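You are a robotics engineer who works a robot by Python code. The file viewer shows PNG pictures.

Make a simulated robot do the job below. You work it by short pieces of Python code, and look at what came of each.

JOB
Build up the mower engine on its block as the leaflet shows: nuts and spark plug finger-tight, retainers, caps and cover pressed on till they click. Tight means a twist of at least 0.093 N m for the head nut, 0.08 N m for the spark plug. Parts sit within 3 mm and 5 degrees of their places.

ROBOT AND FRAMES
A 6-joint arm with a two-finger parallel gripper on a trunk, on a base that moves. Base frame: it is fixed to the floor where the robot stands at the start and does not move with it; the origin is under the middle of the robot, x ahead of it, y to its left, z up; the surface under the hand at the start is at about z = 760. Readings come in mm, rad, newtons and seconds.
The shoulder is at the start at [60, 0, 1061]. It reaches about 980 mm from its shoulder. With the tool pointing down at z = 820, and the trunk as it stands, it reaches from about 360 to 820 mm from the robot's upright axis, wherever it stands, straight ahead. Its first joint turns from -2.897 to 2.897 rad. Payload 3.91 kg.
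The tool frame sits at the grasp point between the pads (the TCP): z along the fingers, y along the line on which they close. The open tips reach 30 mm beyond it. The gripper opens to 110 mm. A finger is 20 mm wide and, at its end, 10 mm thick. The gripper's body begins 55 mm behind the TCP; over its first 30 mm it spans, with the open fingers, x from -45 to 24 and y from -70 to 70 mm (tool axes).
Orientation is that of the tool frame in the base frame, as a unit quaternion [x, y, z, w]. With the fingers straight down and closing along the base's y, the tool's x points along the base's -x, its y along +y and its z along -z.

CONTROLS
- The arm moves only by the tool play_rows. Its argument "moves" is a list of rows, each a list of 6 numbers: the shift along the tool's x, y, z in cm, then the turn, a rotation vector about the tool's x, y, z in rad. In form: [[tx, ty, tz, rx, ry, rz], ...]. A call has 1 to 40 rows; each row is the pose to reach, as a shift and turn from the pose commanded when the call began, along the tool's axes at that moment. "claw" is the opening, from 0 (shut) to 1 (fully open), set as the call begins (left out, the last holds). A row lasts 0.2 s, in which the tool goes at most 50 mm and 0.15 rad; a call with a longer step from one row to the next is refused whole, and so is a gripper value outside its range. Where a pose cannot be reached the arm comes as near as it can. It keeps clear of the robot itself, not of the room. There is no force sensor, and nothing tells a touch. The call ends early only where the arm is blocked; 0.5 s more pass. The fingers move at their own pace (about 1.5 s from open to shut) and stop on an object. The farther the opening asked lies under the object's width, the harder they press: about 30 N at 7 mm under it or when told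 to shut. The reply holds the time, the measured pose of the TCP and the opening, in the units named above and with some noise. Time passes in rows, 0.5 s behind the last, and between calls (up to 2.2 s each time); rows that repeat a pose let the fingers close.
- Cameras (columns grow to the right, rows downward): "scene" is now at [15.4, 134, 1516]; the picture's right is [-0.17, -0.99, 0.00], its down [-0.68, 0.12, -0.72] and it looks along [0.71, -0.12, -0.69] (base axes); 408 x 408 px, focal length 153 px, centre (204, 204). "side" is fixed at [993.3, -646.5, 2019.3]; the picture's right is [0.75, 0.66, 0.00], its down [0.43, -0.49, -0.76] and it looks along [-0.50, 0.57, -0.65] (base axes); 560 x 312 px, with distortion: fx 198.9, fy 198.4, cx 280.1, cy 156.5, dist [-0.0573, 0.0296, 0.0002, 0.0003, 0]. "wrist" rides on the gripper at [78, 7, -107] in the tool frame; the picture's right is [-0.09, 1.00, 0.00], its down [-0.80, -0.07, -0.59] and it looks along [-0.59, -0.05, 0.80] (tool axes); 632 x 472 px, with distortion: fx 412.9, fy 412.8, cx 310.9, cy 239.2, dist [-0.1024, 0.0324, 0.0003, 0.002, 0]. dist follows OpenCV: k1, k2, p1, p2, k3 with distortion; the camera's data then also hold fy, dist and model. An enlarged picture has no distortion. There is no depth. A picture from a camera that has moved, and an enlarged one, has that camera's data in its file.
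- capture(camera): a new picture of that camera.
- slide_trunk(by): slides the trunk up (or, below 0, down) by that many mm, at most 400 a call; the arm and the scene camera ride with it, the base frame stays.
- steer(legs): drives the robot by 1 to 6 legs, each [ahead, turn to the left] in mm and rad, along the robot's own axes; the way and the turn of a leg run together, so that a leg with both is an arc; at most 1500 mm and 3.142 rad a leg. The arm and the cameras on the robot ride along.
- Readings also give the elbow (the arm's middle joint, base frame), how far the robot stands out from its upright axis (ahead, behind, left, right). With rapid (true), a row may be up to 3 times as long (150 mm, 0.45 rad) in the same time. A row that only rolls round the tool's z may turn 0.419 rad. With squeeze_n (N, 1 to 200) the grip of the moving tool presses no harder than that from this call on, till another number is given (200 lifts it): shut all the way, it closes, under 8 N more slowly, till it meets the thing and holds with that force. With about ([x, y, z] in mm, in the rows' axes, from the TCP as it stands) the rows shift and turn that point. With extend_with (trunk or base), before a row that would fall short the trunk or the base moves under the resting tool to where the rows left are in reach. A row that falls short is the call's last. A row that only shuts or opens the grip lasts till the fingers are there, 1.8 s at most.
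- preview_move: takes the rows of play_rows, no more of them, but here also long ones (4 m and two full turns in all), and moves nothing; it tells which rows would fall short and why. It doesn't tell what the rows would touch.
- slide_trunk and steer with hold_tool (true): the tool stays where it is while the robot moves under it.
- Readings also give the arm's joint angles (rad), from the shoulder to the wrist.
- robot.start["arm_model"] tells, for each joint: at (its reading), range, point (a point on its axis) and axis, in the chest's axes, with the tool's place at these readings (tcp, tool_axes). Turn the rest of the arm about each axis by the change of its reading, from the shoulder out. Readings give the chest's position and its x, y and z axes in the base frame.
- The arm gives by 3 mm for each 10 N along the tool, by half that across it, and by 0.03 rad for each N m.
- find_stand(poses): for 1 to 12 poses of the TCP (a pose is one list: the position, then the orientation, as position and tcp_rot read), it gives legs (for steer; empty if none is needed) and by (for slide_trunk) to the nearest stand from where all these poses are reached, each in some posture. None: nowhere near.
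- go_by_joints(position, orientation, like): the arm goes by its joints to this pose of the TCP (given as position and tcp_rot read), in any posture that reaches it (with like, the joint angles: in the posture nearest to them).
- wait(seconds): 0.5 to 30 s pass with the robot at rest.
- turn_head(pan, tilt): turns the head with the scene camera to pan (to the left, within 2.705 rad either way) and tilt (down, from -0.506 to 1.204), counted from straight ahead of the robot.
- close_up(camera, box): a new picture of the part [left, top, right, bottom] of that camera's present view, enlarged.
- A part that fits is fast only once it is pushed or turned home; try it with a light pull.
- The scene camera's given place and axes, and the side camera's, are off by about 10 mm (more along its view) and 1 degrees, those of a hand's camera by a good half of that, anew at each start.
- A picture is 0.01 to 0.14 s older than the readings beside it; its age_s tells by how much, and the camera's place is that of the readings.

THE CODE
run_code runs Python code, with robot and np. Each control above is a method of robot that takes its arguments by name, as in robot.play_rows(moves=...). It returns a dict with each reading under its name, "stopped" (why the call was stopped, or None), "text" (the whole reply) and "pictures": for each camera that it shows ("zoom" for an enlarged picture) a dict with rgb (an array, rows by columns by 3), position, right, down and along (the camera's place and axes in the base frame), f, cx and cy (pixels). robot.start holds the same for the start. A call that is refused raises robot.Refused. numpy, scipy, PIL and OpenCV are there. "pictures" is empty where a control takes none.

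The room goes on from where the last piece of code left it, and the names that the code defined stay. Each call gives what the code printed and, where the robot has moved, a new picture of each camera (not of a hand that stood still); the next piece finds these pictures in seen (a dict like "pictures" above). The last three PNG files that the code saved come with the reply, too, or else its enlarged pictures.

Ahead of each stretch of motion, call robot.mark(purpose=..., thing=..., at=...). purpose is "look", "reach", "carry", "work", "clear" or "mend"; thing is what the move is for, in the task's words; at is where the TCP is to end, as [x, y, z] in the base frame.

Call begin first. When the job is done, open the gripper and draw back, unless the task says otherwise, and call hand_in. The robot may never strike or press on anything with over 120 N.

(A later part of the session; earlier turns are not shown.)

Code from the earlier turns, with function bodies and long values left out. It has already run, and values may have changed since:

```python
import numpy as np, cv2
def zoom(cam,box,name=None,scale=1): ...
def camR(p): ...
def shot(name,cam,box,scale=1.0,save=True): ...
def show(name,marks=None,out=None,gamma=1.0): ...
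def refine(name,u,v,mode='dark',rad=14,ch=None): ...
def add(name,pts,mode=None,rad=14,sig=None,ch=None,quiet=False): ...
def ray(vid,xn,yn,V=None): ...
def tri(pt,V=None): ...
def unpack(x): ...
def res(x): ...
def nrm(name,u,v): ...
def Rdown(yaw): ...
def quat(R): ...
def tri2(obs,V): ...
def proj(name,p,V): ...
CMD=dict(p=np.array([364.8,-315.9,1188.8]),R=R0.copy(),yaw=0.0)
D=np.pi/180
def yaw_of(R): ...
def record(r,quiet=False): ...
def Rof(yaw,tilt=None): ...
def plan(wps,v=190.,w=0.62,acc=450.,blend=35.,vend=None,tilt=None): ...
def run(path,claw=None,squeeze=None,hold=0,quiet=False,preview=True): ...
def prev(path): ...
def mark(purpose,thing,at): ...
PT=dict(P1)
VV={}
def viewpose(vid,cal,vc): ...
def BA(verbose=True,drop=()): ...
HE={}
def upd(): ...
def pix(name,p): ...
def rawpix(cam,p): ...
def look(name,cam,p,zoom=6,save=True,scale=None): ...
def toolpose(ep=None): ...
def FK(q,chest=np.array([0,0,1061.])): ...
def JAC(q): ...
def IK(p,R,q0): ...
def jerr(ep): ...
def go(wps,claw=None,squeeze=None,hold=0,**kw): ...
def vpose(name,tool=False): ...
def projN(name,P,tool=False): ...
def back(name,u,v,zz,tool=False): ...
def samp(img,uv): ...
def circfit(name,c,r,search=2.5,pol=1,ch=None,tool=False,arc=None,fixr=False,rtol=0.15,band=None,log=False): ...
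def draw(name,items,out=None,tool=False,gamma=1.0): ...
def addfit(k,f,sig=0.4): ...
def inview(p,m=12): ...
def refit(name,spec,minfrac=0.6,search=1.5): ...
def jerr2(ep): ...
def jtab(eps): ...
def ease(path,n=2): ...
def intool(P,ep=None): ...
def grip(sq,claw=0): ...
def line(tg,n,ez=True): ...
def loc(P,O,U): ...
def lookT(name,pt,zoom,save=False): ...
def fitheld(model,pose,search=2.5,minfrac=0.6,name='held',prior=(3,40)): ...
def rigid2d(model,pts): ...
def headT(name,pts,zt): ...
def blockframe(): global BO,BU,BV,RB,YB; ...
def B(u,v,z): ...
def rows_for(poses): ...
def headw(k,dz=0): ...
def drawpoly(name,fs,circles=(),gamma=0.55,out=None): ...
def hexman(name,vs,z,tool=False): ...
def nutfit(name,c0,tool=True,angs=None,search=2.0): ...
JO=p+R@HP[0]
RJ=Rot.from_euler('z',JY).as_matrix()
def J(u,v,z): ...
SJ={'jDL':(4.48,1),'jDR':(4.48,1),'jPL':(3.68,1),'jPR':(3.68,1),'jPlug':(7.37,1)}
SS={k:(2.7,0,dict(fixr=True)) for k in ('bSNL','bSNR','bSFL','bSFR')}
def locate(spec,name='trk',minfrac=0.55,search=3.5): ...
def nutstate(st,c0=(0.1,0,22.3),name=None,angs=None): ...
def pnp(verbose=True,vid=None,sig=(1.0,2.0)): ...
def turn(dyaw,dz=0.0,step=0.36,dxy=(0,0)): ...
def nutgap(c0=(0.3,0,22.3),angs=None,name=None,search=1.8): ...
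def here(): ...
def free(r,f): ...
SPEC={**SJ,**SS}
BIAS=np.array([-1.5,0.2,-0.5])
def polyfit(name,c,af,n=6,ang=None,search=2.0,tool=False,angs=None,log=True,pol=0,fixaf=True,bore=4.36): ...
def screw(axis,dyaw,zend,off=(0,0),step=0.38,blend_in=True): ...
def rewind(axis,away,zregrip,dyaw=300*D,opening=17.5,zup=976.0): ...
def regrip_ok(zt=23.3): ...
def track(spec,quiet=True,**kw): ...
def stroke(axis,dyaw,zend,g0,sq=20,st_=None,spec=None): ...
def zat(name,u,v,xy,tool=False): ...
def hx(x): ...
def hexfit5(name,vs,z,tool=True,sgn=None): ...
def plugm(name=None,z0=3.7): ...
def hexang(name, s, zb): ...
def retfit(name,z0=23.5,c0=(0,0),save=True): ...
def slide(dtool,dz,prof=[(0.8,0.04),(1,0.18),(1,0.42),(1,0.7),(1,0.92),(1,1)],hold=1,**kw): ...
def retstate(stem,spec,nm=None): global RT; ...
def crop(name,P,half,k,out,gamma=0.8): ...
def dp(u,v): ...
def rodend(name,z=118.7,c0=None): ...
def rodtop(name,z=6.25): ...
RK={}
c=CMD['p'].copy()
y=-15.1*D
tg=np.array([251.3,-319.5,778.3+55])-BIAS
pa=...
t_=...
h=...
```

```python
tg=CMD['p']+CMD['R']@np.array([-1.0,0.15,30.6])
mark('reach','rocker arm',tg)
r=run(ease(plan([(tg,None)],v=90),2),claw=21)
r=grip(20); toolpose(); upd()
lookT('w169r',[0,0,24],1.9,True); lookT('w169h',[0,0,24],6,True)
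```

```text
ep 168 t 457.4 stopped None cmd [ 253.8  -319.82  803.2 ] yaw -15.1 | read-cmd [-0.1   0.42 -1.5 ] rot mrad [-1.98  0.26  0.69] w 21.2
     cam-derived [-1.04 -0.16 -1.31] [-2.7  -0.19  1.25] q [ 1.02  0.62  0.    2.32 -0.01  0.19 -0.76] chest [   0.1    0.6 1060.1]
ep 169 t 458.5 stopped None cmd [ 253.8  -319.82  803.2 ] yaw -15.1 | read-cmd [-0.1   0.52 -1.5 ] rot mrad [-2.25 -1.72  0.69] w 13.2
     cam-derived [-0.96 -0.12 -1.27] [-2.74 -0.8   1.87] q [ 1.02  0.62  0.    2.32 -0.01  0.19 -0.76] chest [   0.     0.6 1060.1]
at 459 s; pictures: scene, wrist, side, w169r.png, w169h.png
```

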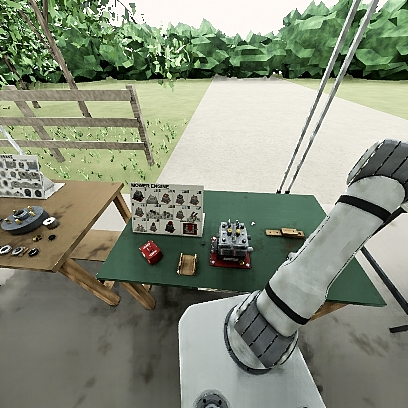

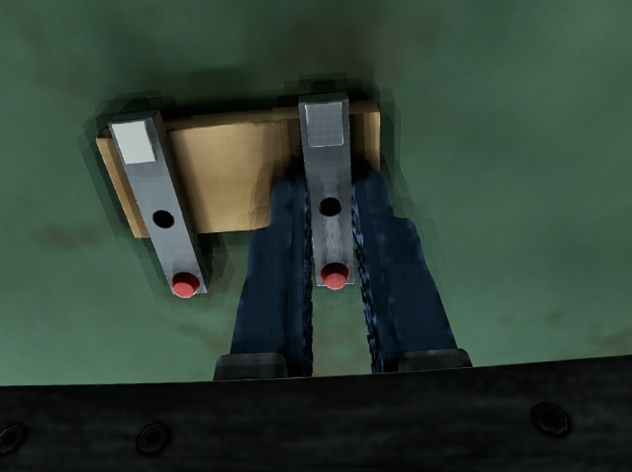

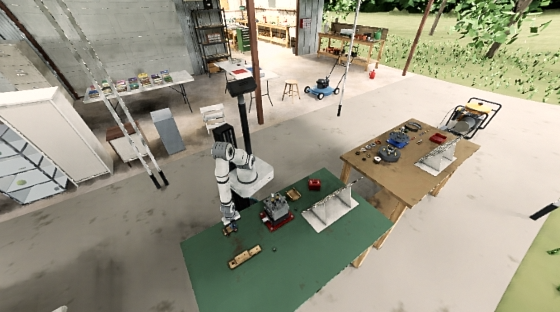

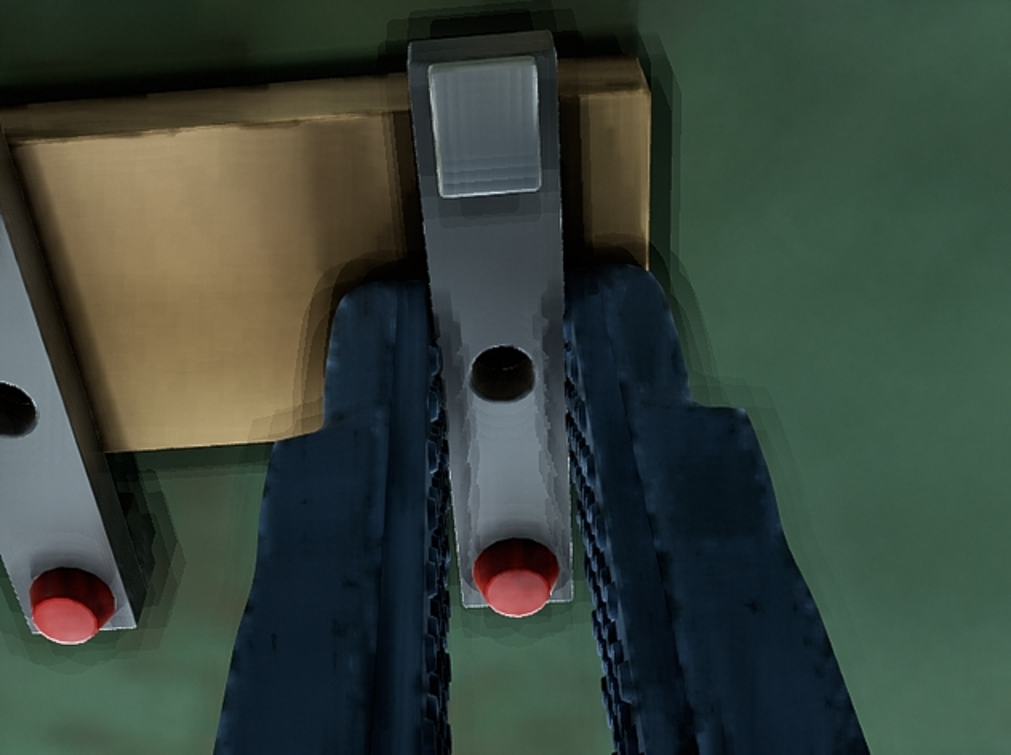

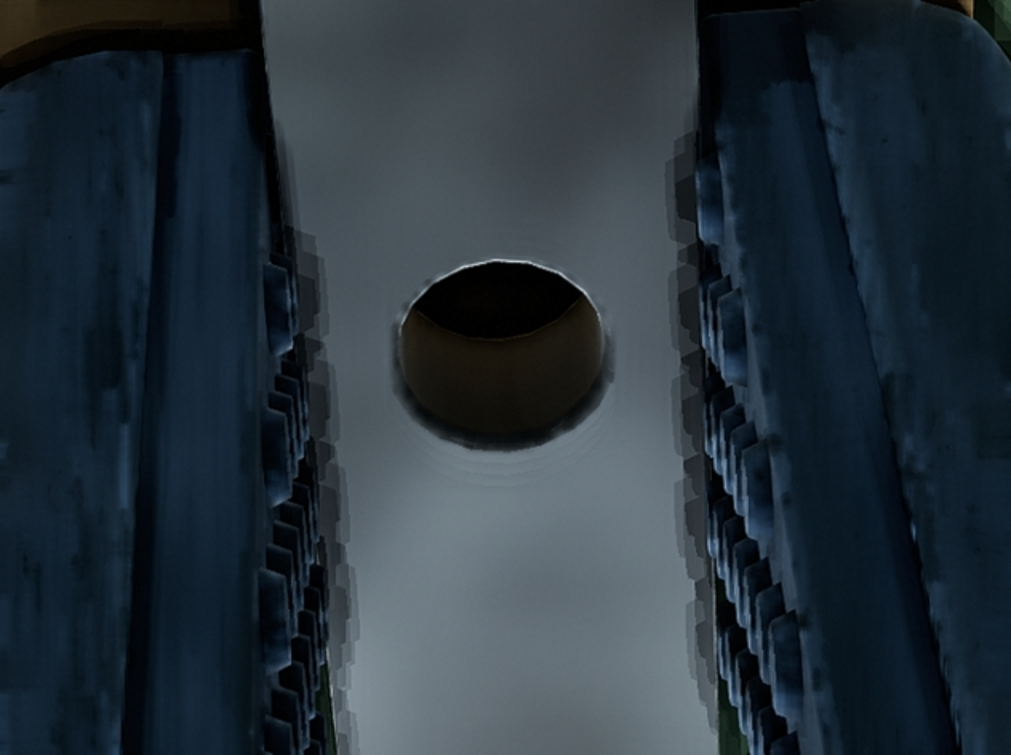

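```python
def rdims(name,pts,z):
    C=np.array([back(name,u,v,z,True) for u,v in pts]); return C,(C[0,0]+C[1,0]-C[2,0]-C[3,0])/2,(C[1,1]-C[0,1]+C[2,1]-C[3,1])/2
A=[(419,84),(556,72),(577,638),(468,644)]; Bp=[(412,65),(557,51),(573,601),(463,607)]
for z in (52,54,56):
    C1,l1,w1=rdims('w167r',A,z); C2,l2,w2=rdims('w169r',Bp,z-30.2); print(z,l1,l2,w1,w2,C2.mean(0),back('w169h',503,355,z-30.2,True),back('w167r',30,433,z,True)[1]-back('w167r',507,396,z,True)[1],back('w169r',2,409,z-30.2,True)[1]-back('w169r',502,373,z-30.2,True)[1])
h=circfit('w169h',back('w169h',503,355,23.6,True),3.7,search=0.3,pol=1,tool=True); print(h['c'],h['r'],h['frac'])
print('bottom rim',zat('w169h',500,340,h['c'][:2]-[3.5,0],True))
```

```text
52 68.54158967995329 68.05540295482905 13.515679931211743 13.48929195909403 [ 2.54  0.06 21.8 ] [ 2.36 -0.01 21.8 ] -54.11931213785378 -55.12354651732906
54 69.50926170433183 69.27653450429258 13.706494667504815 13.731332991488005 [ 1.27  0.07 23.8 ] [ 1.09  0.   23.8 ] -54.883370056249696 -56.112639210165064
56 70.47693372871036 70.49766605375612 13.897309403797886 13.973374023881975 [ 0.    0.08 25.8 ] [-0.18  0.01 25.8 ] -55.647427974645595 -57.10173190300108
[ 1.05 -0.02 23.6 ] 3.7710141375741015 0.8666666666666667
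bottom rim [-2.45 -0.03 30.39]
at 459 s; pictures: none, as the robot has not moved
```

```python
RH=np.array([0.9,0.0,24.0]); y=-14.2*D; c=CMD['p'].copy(); pl=PT['jRL'].copy()
BE=np.array([-1.7,-0.2,-0.7])
tg=pl+np.array([0,0,RH[2]+8+4.0])-Rdown(y)@np.array([RH[0],RH[1],0])-BE
pa=ease(plan([([c[0],c[1],880],None),([350,-170,1040],y),([tg[0],tg[1],1048],y),(tg,y)],blend=[25,55,10],w=0.70,v=210),3)
t_=prev(pa); print(len(pa),t_); assert 'every row' in t_
for p_,y_,t_ in pa[4:14]: print((RJ.T@(p_-JO)).round(0))
mark('carry','rocker arm',tg)
r=run(pa,hold=1); toolpose(); upd()
SK={k:SJ[k] for k in ['jDL','jDR']}|{k:SS[k] for k in ['bSNL']}|{k:SPEC[k] for k in ['jVR','jRR']}
o=locate(SK,'w170j'); print(intool(pl),intool(J(54,19,36.5)),intool(PT['jVL']))
lookT('w170r',[0,0,24],1.9,False); draw('w170r',[(RH,3.7,True),(intool(pl),2.05,True)])
look('d170','side',pl,6,save=False); crop('d170',pl-[0,0,5],45,9,'a.png')
```

```text
17 every row is in reach
[ -58. -236.   13.]
[ -49. -206.   41.]
[ -39. -176.   68.]
[ -28. -143.   92.]
[ -16. -107.  110.]
[ -3. -68. 118.]
[ 11. -29. 120.]
[ 24.  10. 121.]
[ 27.  19. 103.]
[28. 20. 94.]
ep 170 t 462.2 stopped None cmd [ 438.33  -39.96 1016.82] yaw -14.2 | read-cmd [-0.23  0.26 -1.32] rot mrad [0.25 1.99 1.11] w 13.2
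     cam-derived [-2.   -2.27 -1.49] [1.35 0.44 2.01] q [0.11 0.13 0.   2.22 0.   0.8  0.14] chest [   0.1    0.6 1060.1]
pnp {'jDL': 2.7, 'jDR': 0.8, 'jVR': 0.7, 'jRR': 1.0}
   true-cmd [-2.32 -1.12 -1.73] rot [ 2.85 -0.62 -6.49]
[ 0.53  0.93 34.97] [-28.47   0.65  53.07] [29.53  1.11 53.07]
at 462 s; pictures: scene, wrist, side, w170j.png, w170r.png, a.png
```

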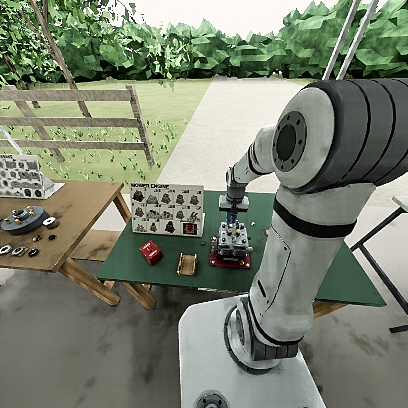

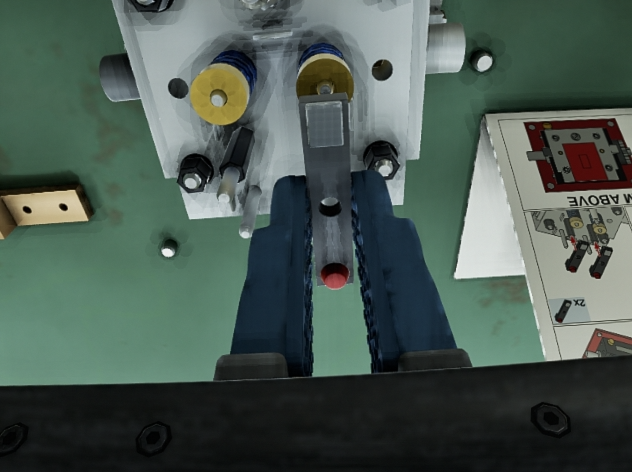

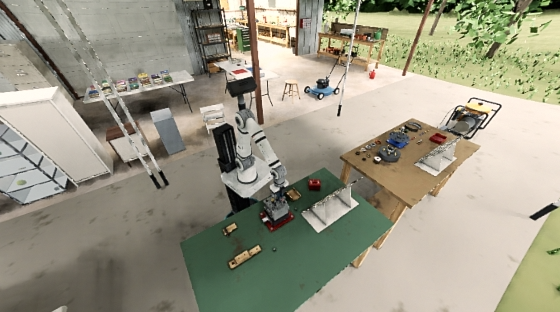

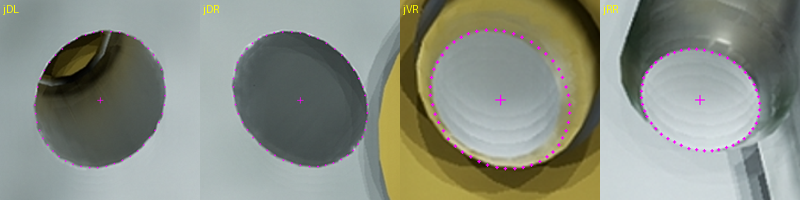

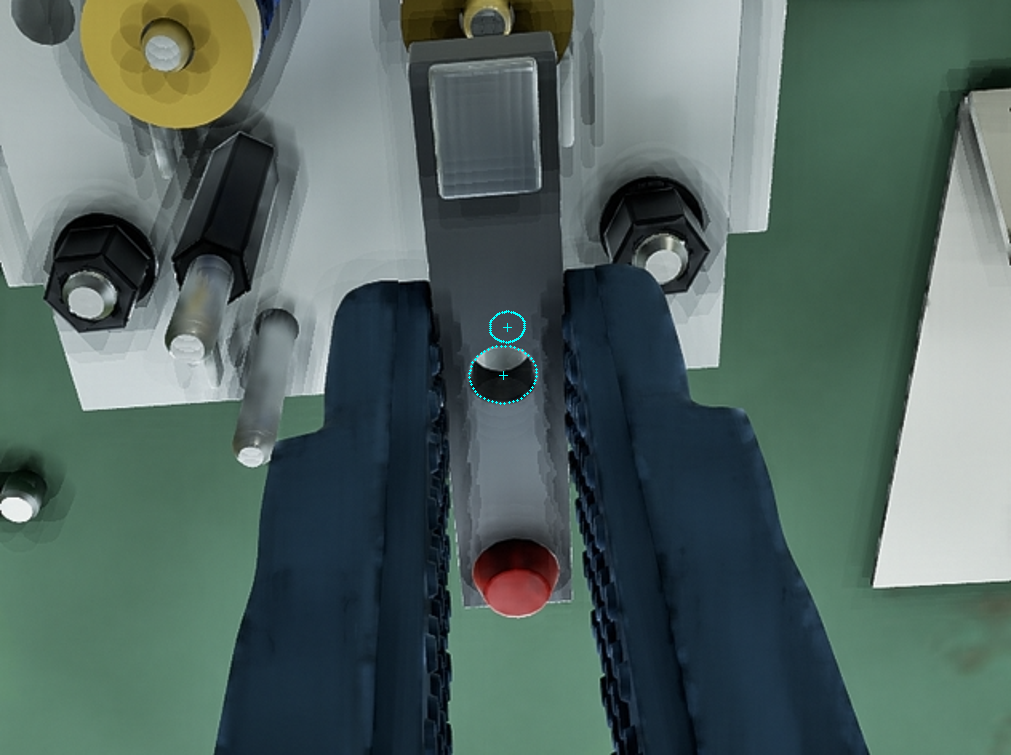

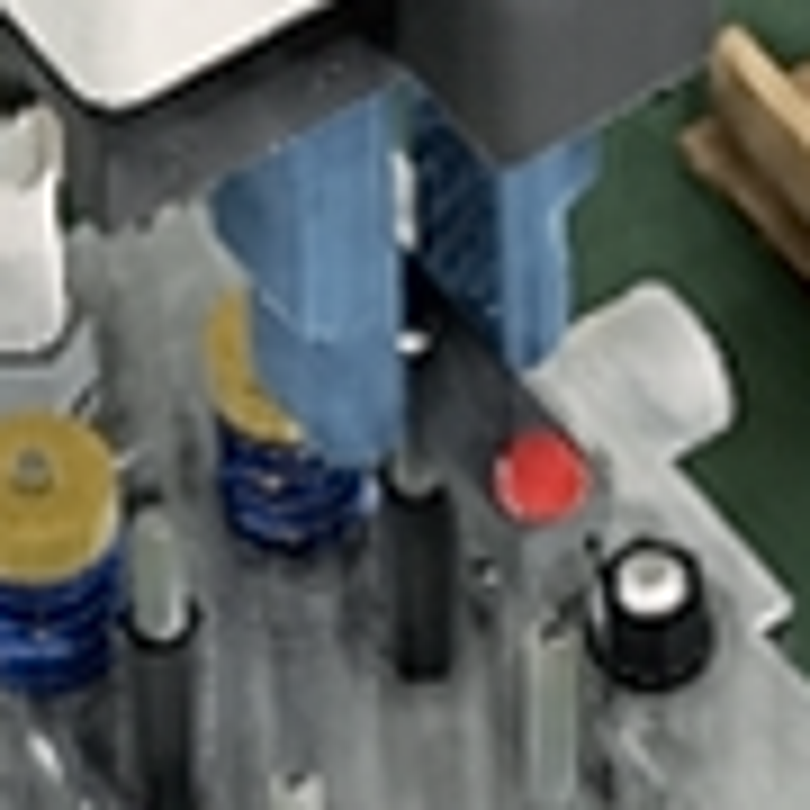

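```python
mark('carry','rocker arm',CMD['p']-[0,0,21])
r=slide((-0.3,0.7),11.0,prof=[(0.9,0.03),(1,0.15),(1,0.38),(1,0.66),(1,0.9),(1,1)]); toolpose(); upd()
SK={k:SJ[k] for k in ['jDL','jDR']}|{k:SS[k] for k in ['bSNL']}|{k:SPEC[k] for k in ['jRR']}
o=locate(SK,None); print(intool(pl),intool(J(54,19,36.5)),intool(PT['jVL']))
lookT('w171h',[0,0,24],5,False); draw('w171h',[(RH,3.7,True),(intool(pl),2.05,True)])
look('d171','side',pl,6,save=False); crop('d171',J(50,19,40),25,16,'a.png')
```

```text
ep 171 t 463.7 stopped None cmd [ 438.79  -39.36 1005.82] yaw -14.2 | read-cmd [-0.39  0.16 -1.02] rot mrad [2.48 3.72 1.11] w 13.2
     cam-derived [-1.39 -0.21  0.08] [3.47 4.22 1.1 ] q [0.11 0.15 0.   2.22 0.   0.77 0.14] chest [  -0.2    0.8 1060.1]
pnp {'jDL': 1.9, 'jDR': 0.9, 'jRR': 1.3}
   true-cmd [-1.75 -1.44 -0.79] rot [ 3.32  3.31 -7.69]
[ 1.36  0.44 24.91] [-27.72   0.2   42.9 ] [30.28  0.6  43.13]
at 464 s; pictures: scene, wrist, side, w171h.png, a.png
```

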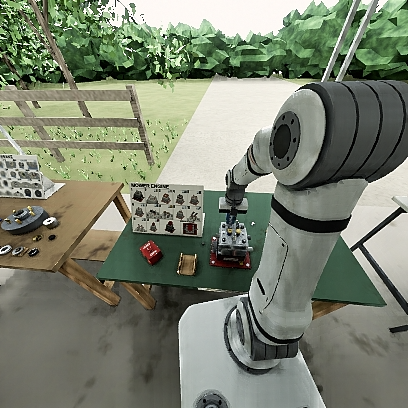

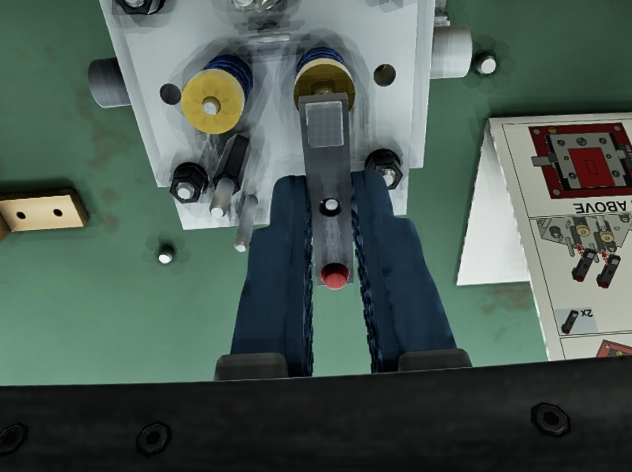

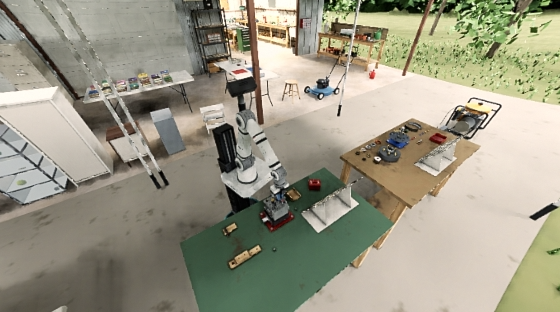

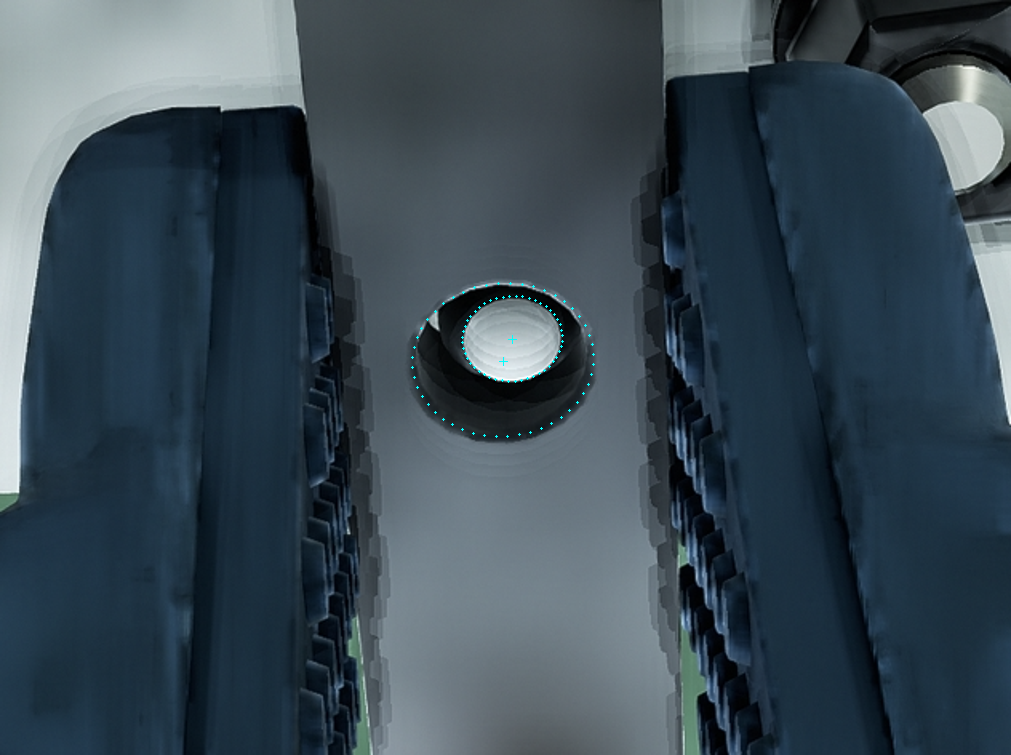

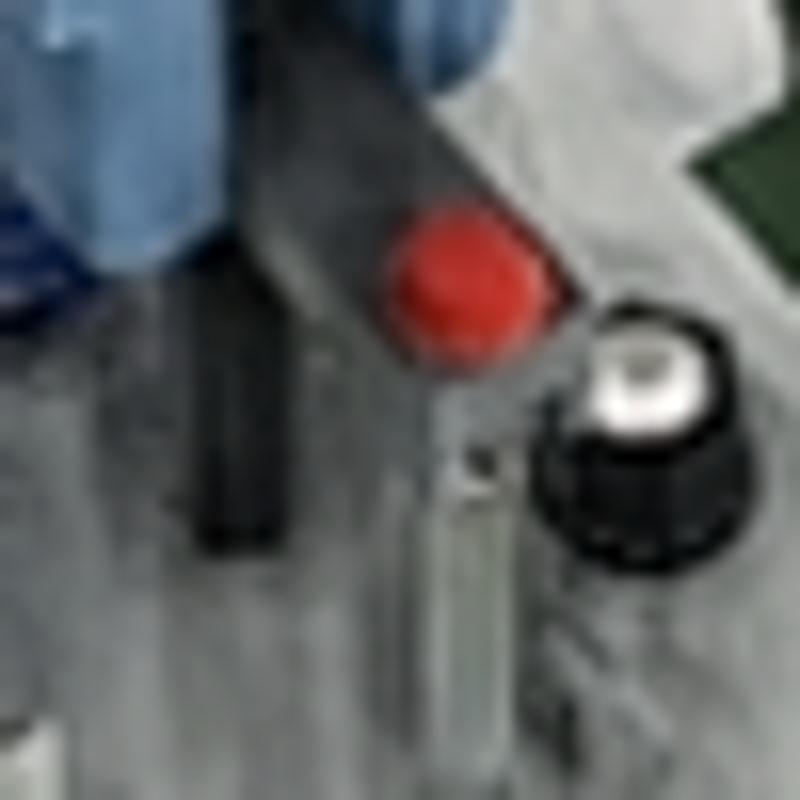

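```python
r=slide((0.3,0.25),11.4,prof=[(0.7,0.12),(1,0.36),(1,0.62),(1,0.84),(1,0.96),(1,1)]); toolpose(); upd()
o=locate(SK|{'jRL':SPEC['jRL']},None); s=intool(pl); print(s,intool(J(54,19,36.5)),intool(PT['jVL']),'rocker top over head',54.6+s[2]-24)
lookT('w172r',[0,0,24],1.9,False); draw('w172r',[(RH,3.7,True),(intool(pl),2.05,True)])
look('d172','side',pl,6,save=False); crop('d172',J(40,19,35),35,12,'a.png')
```

```text
ep 172 t 465.2 stopped None cmd [438.56 -39.04 994.42] yaw -14.2 | read-cmd [-1.06 -0.76  0.78] rot mrad [2.23 1.74 1.11] w 13.2
     cam-derived [-1.33 -1.22  2.14] [2.74 2.29 2.32] q [0.1  0.17 0.   2.23 0.   0.74 0.14] chest [  -0.9    0.2 1060.4]
pnp {'jDL': 2.2, 'jDR': 1.1, 'jRR': 1.1, 'jRL': 0.0}
   true-cmd [-1.56 -1.54  0.69] rot [ 3.08  1.75 -7.36]
[ 1.33  0.26 15.  ] [-27.71   0.01  33.03] [30.29  0.42 33.17] rocker top over head 45.597163482779195
at 465 s; pictures: scene, wrist, side, w172r.png, a.png
```

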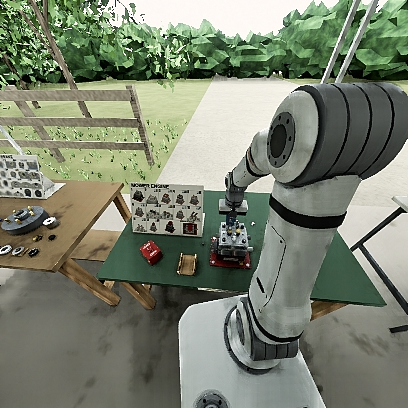

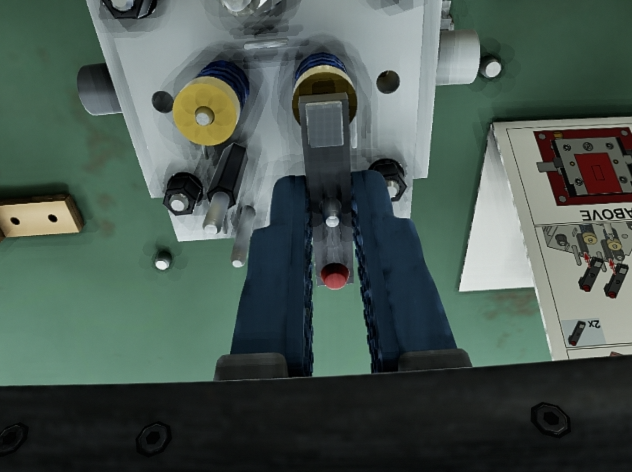

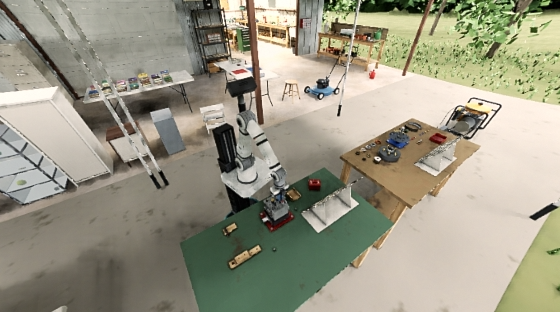

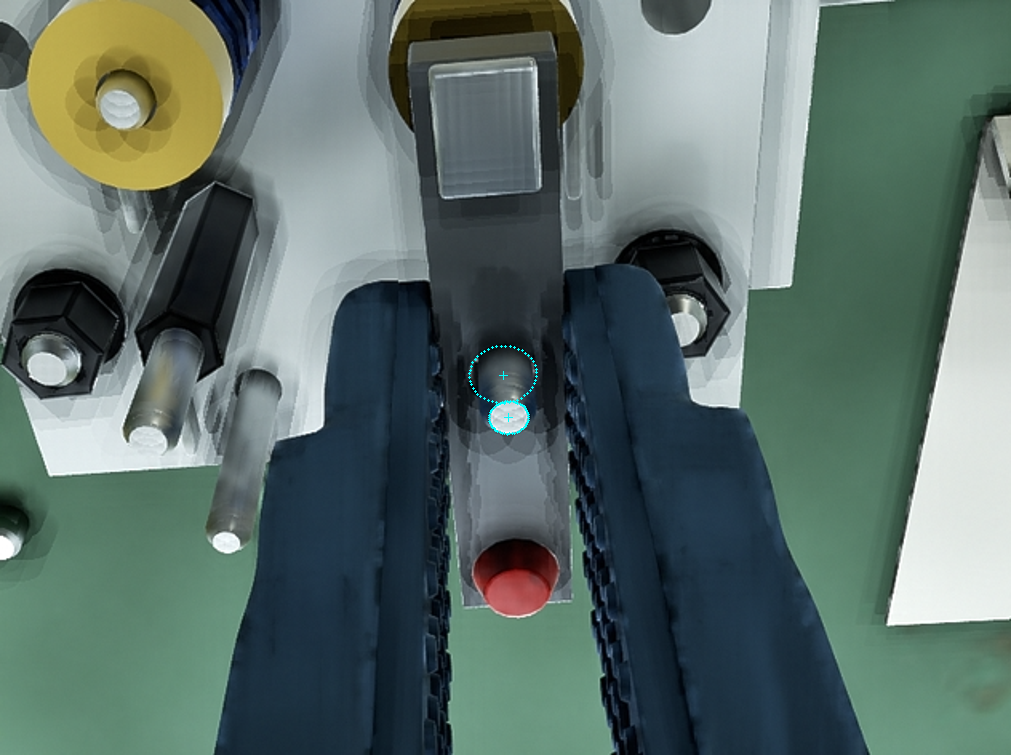

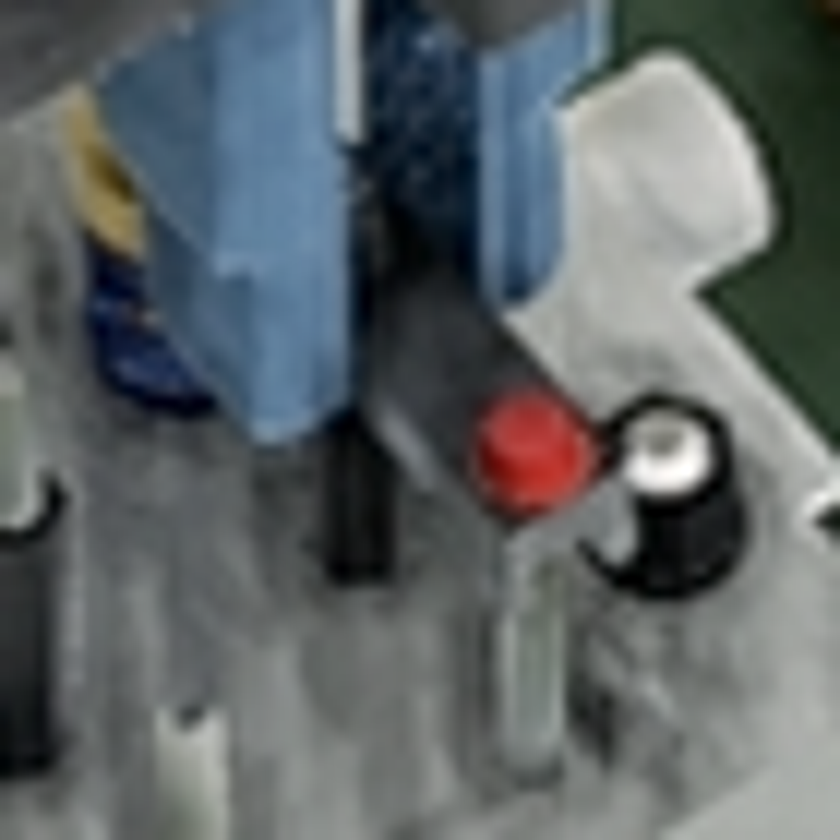

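```python
look('w172p','wrist',J(25,-19,40),6,save=False)
for z in (36,37,38,39):
    f=polyfit('w172p',J(25,-19,z),10.0,search=0.3,bore=None,angs=np.arange(0,60,5)); print(z,f['score'],RJ.T@(f['c']-JO),f['th']/D%60)
draw('w172p',[(J(25,-19,37),3.0),(J(25,-19,37),5.77),(J(25,-19,54.6),2.05)])
lookT('w172h',[0,0,22],6,False); draw('w172h',[(intool(J(25,19,45)),3.0,True),(intool(J(25,19,45)),3.7,True)],gamma=0.6)
look('w172q','wrist',J(54,-19,36),6,save=False); f=circfit('w172q',J(54,-19,36.5),1.78,search=2,pol=0); print(RJ.T@(f['c']-JO),f['r'],f['frac'])
```

```text
36 7.6726797801532545 [ 25.24 -18.64  36.  ] 15.899065931360585
37 5.988514636372264 [ 24.72 -19.03  37.  ] 17.360752815303158
38 6.341970185317988 [ 24.92 -18.71  38.  ] 18.98747919670606
39 5.388005540964297 [ 25.12 -19.15  39.  ] 15.199194451547857
[ 54.35 -18.69  36.5 ] 1.7854587363080334 0.9166666666666666
at 465 s; pictures: w172p.png, w172h.png
```

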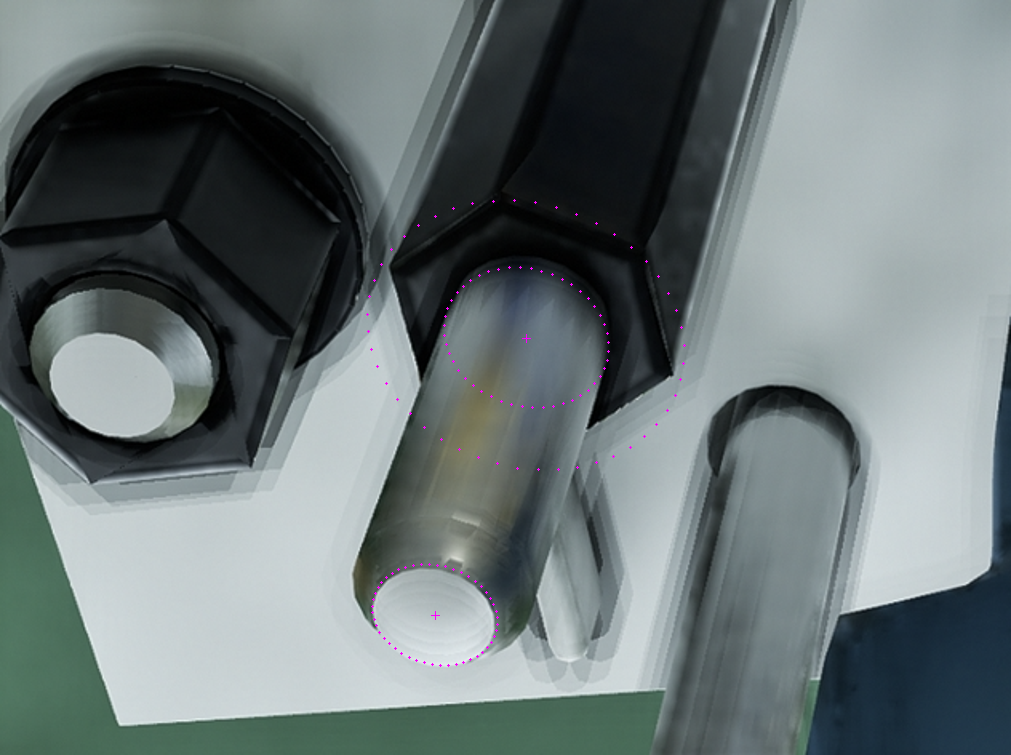

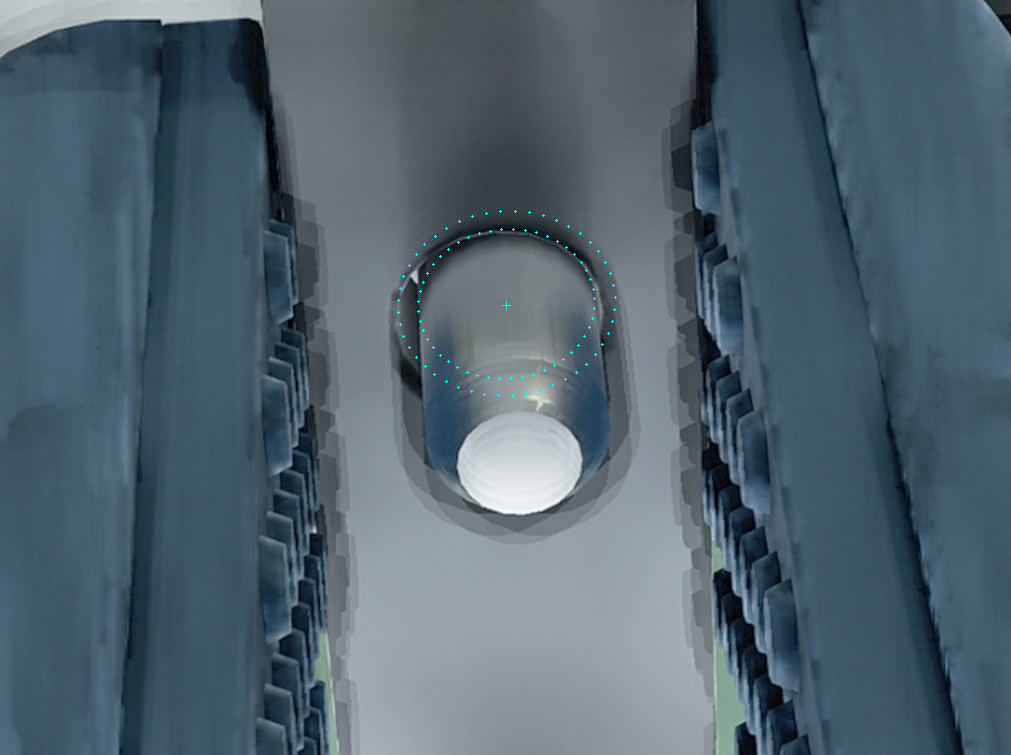

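```python
c=CMD['p'].copy(); y=-15.1*D; tg=np.array([252.8,-319.7,833.8])+Rdown(y)@np.array([-0.6,-54.4,0])
pa=[here()]+ease(plan([([c[0],c[1],1036],None),([345,-200,1022],y),([tg[0],tg[1],895],y),(tg,y)],blend=[14,50,30],w=0.70,v=220),3)
t_=prev(pa); print(len(pa),t_); assert 'every row' in t_
for p_,y_,t_ in pa[:8]: print((RJ.T@(p_-JO)).round(0))
mark('reach','rocker arm',tg)
r=run(pa,claw=21,hold=1); toolpose(); upd()
lookT('w173r',[0,0,55],2.2,True); lookT('w173h',[-2,0,54],6,False)
h=circfit('w173h',(0,0,54),3.72,search=3,pol=1,tool=True,fixr=True); print(h['c'],h['frac'])
look('d173','side',J(30,0,35),6,save=False); crop('d173',J(30,0,30),50,8,'a.png')
```

```text
19 every row is in reach
[27. 21. 69.]
[27. 21. 77.]
[ 27.  20. 100.]
[ 18. -14. 108.]
[  7. -54. 105.]
[ -3. -94. 102.]
[ -14. -133.   96.]
[ -25. -170.   83.]
ep 173 t 469.6 stopped None cmd [ 239.21 -372.38  833.8 ] yaw -15.1 | read-cmd [-0.01 -0.12  0.3 ] rot mrad [0.   0.   0.69] w 21.2
     cam-derived [-0.83 -1.35 -0.64] [-1.71 -1.49  0.47] q [ 1.12  0.58  0.    2.21  0.    0.35 -0.86] chest [  -0.6    0.1 1060.4]
[ 1.11 -0.8  54.  ] 0.5
at 470 s; pictures: scene, wrist, side, w173r.png, a.png
```

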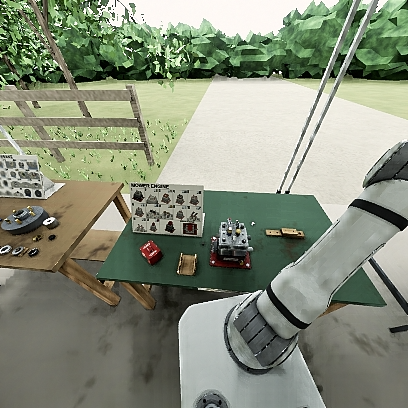

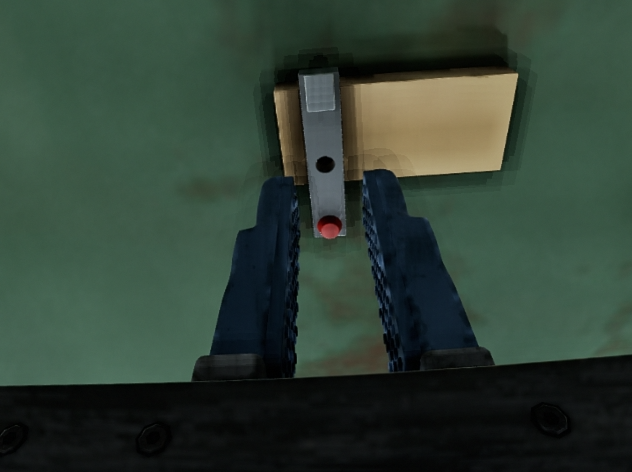

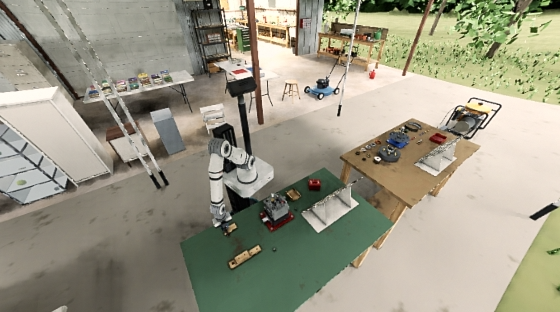

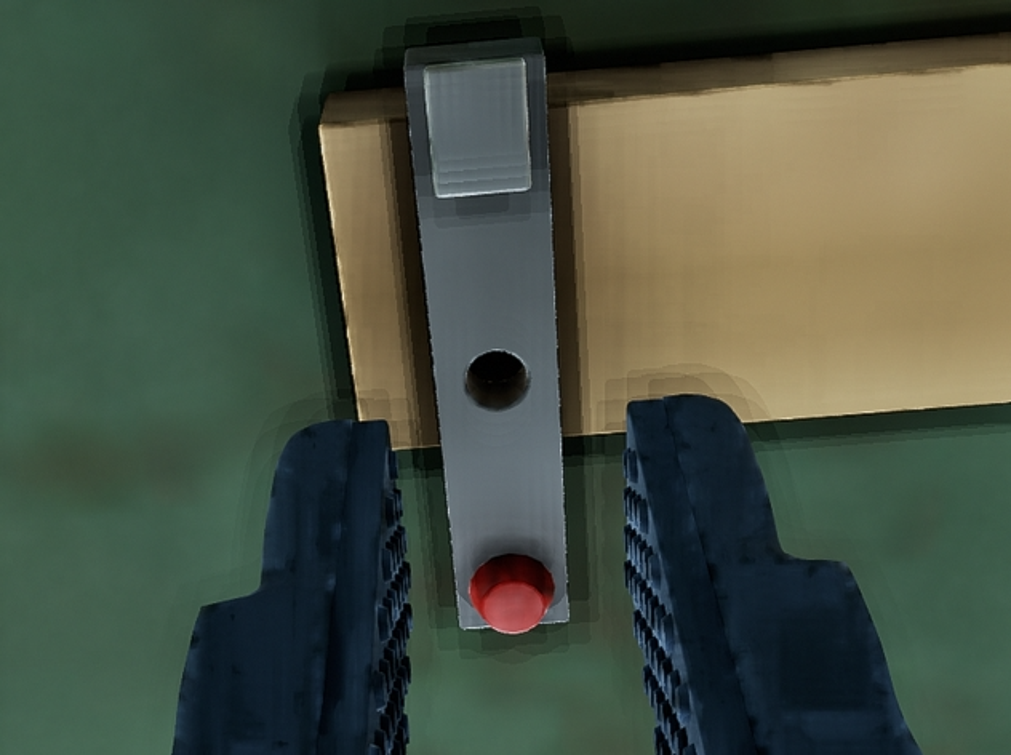

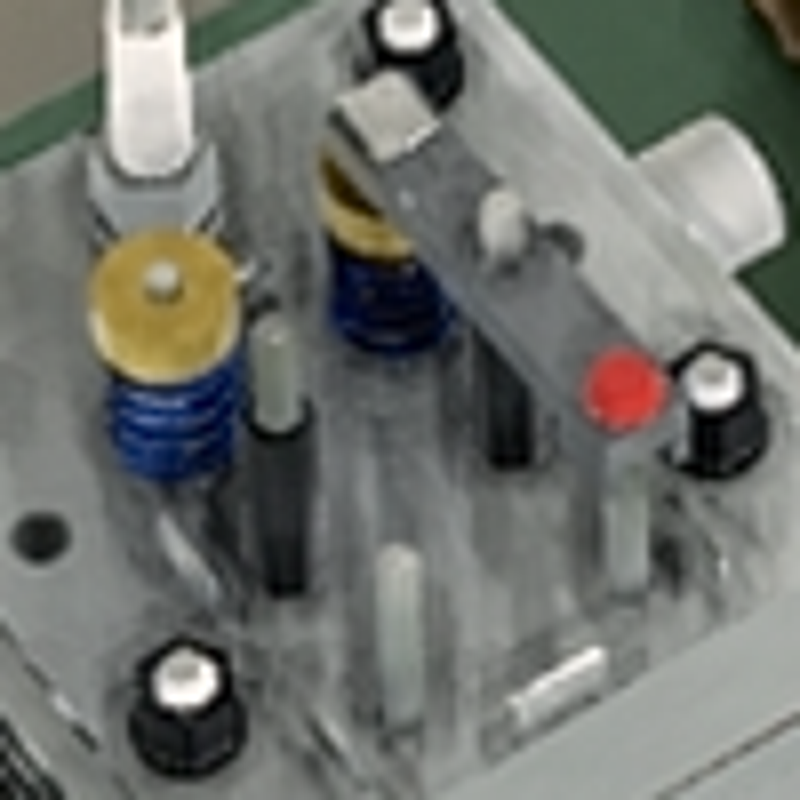

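```python
C,l,w=rdims('w173r',[(406,66),(547,54),(568,622),(459,628)],54); print(C.round(2),l,w)
z1=HE['t'][2]+(54-HE['t'][2])*69.51/l; hc=back('w173r',497,379,z1,True); print(z1,hc)
assert abs(z1-55)<2.5
tg=CMD['p']+CMD['R']@np.array([0.8*hc[0],0.8*hc[1],min(z1,55.3)-54+30.3])
mark('reach','rocker arm',tg)
r=run(ease(plan([(tg,None)],v=100),2))
r=grip(20); toolpose(); upd()
lookT('w175r',[0,0,24],1.9,True); lookT('w175h',[0,0,24],6,False)
h=circfit('w175h',(0,0,24.0),3.78,search=2.5,pol=1,tool=True,fixr=True); print(h['c'],h['frac']); draw('w175h',[h])
```

```text
[[ 35.78  -7.57  54.  ]
 [ 35.76   6.21  54.  ]
 [-33.     6.06  54.  ]
 [-32.77  -7.74  54.  ]] 68.65464893020209 13.796138587557019
55.789859486298994 [ 0.58 -0.79 55.79]
ep 174 t 470.9 stopped None cmd [ 238.6  -372.87  802.2 ] yaw -15.1 | read-cmd [ 0.2   0.47 -0.3 ] rot mrad [0.   0.   0.69] w 21.2
     cam-derived [-0.54 -1.59  0.76] [0.17 0.5  0.01] q [ 1.12  0.66  0.    2.2   0.    0.28 -0.86] chest [  -0.6    0.1 1060.4]
ep 175 t 472.0 stopped None cmd [ 238.6  -372.87  802.2 ] yaw -15.1 | read-cmd [ 0.4   0.47 -0.5 ] rot mrad [0.   0.   0.69] w 13.5
     cam-derived [-0.46 -1.58  0.54] [0.22 0.67 0.13] q [ 1.12  0.66  0.    2.2   0.    0.28 -0.86] chest [  -0.6    0.1 1060.4]
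[ 0.23 -0.03 24.  ] 0.8
at 472 s; pictures: scene, wrist, side, w175r.png, w175h.png
```

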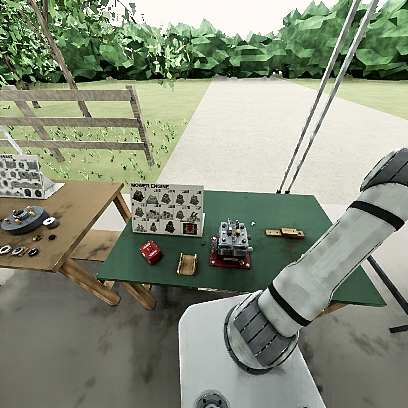

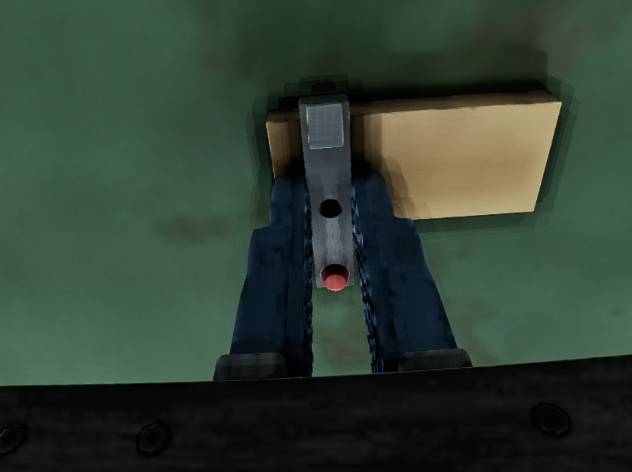

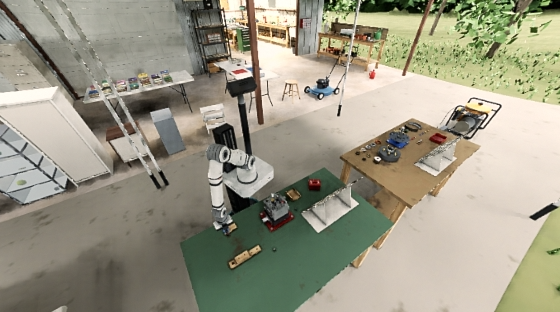

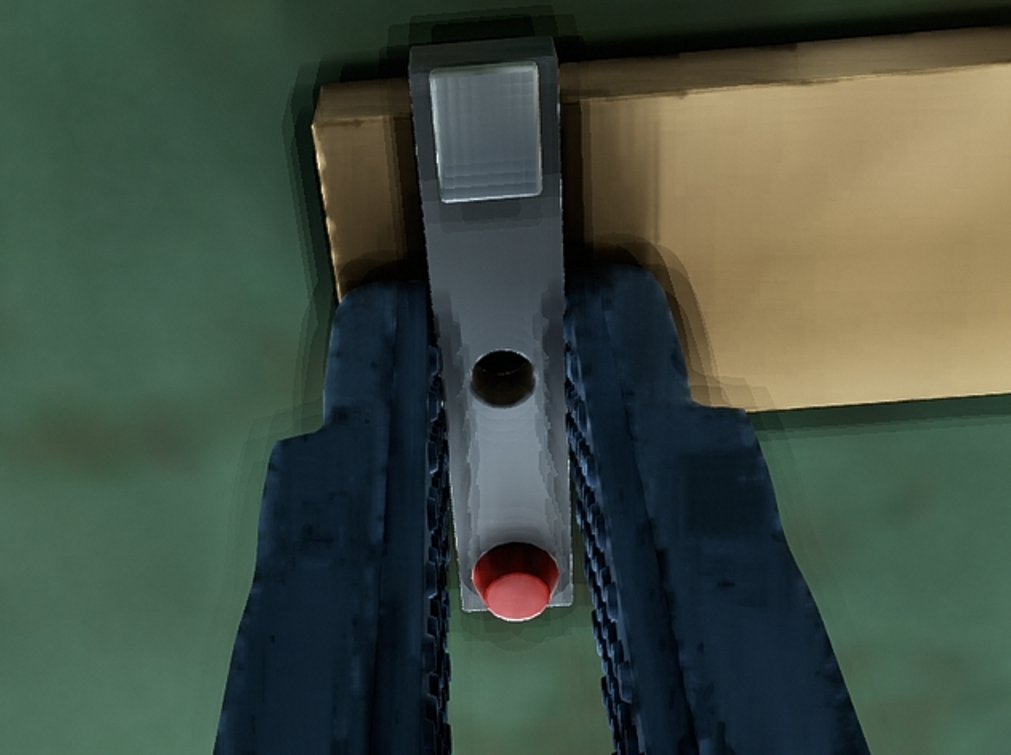

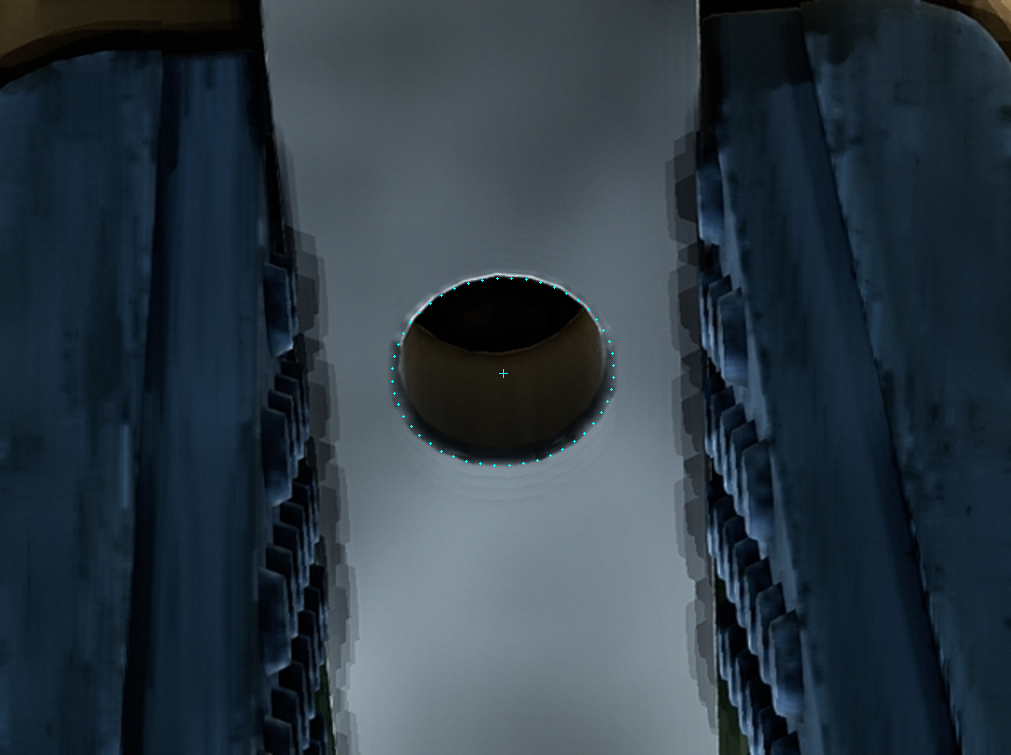

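```python
RH=np.array([0.3,0.0,24.0]); y=-14.4*D; c=CMD['p'].copy(); pr=PT['jRR'].copy()
BE=np.array([-1.9,-1.0,-1.0])
tg=pr+np.array([0,0,RH[2]+8+4.0])-Rdown(y)@np.array([RH[0],RH[1],0])-BE
pa=ease(plan([([c[0],c[1],880],None),([345,-200,1038],y),([tg[0],tg[1],1046],y),(tg,y)],blend=[25,55,10],w=0.70,v=210),3)
t_=prev(pa); print(len(pa),t_); assert 'every row' in t_
for p_,y_,t_ in pa[6:14]: print((RJ.T@(p_-JO)).round(0))
mark('carry','rocker arm',tg)
r=run(pa,hold=1); toolpose(); upd()
SK={k:SJ[k] for k in ['jDL','jDR']}|{k:SS[k] for k in ['bSNL','bSFR']}|{k:SPEC[k] for k in ['jRL']}
o=locate(SK,'w176j'); print(intool(pr),intool(J(54.3,-18.7,36.5)),intool(PT['jVR']))
lookT('w176r',[0,0,24],1.9,False); draw('w176r',[(RH,3.7,True),(intool(pr),2.05,True),(intool(PT['jVR']),2.05,True)])
```

```text
18 every row is in reach
[ -44. -235.   50.]
[ -34. -204.   73.]
[ -24. -172.   94.]
[ -13. -137.  109.]
[  -1. -100.  116.]
[ 12. -62. 118.]
[ 24. -26. 119.]
[ 27. -18. 102.]
ep 176 t 475.9 stopped None cmd [ 428.09  -75.72 1017.12] yaw -14.4 | read-cmd [ 0.91 -0.98  0.18] rot mrad [ 2.23  1.73 -3.34] w 13.5
     cam-derived [-0.33 -0.48  0.86] [ 1.95  0.82 -3.11] q [0.21 0.12 0.   2.23 0.   0.8  0.05] chest [  -0.6    0.1 1060.4]
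pnp {'jDL': 2.0, 'jDR': 8.2, 'bSFR': 5.5, 'jRL': 2.9}
   true-cmd [-1.01 -1.41 -1.22] rot [ 3.15  0.28 -4.61]
[ 1.22  0.07 35.78] [-28.1    0.13  53.85] [30.21  0.2  53.91]
at 476 s; pictures: scene, wrist, side, w176j.png, w176r.png
```

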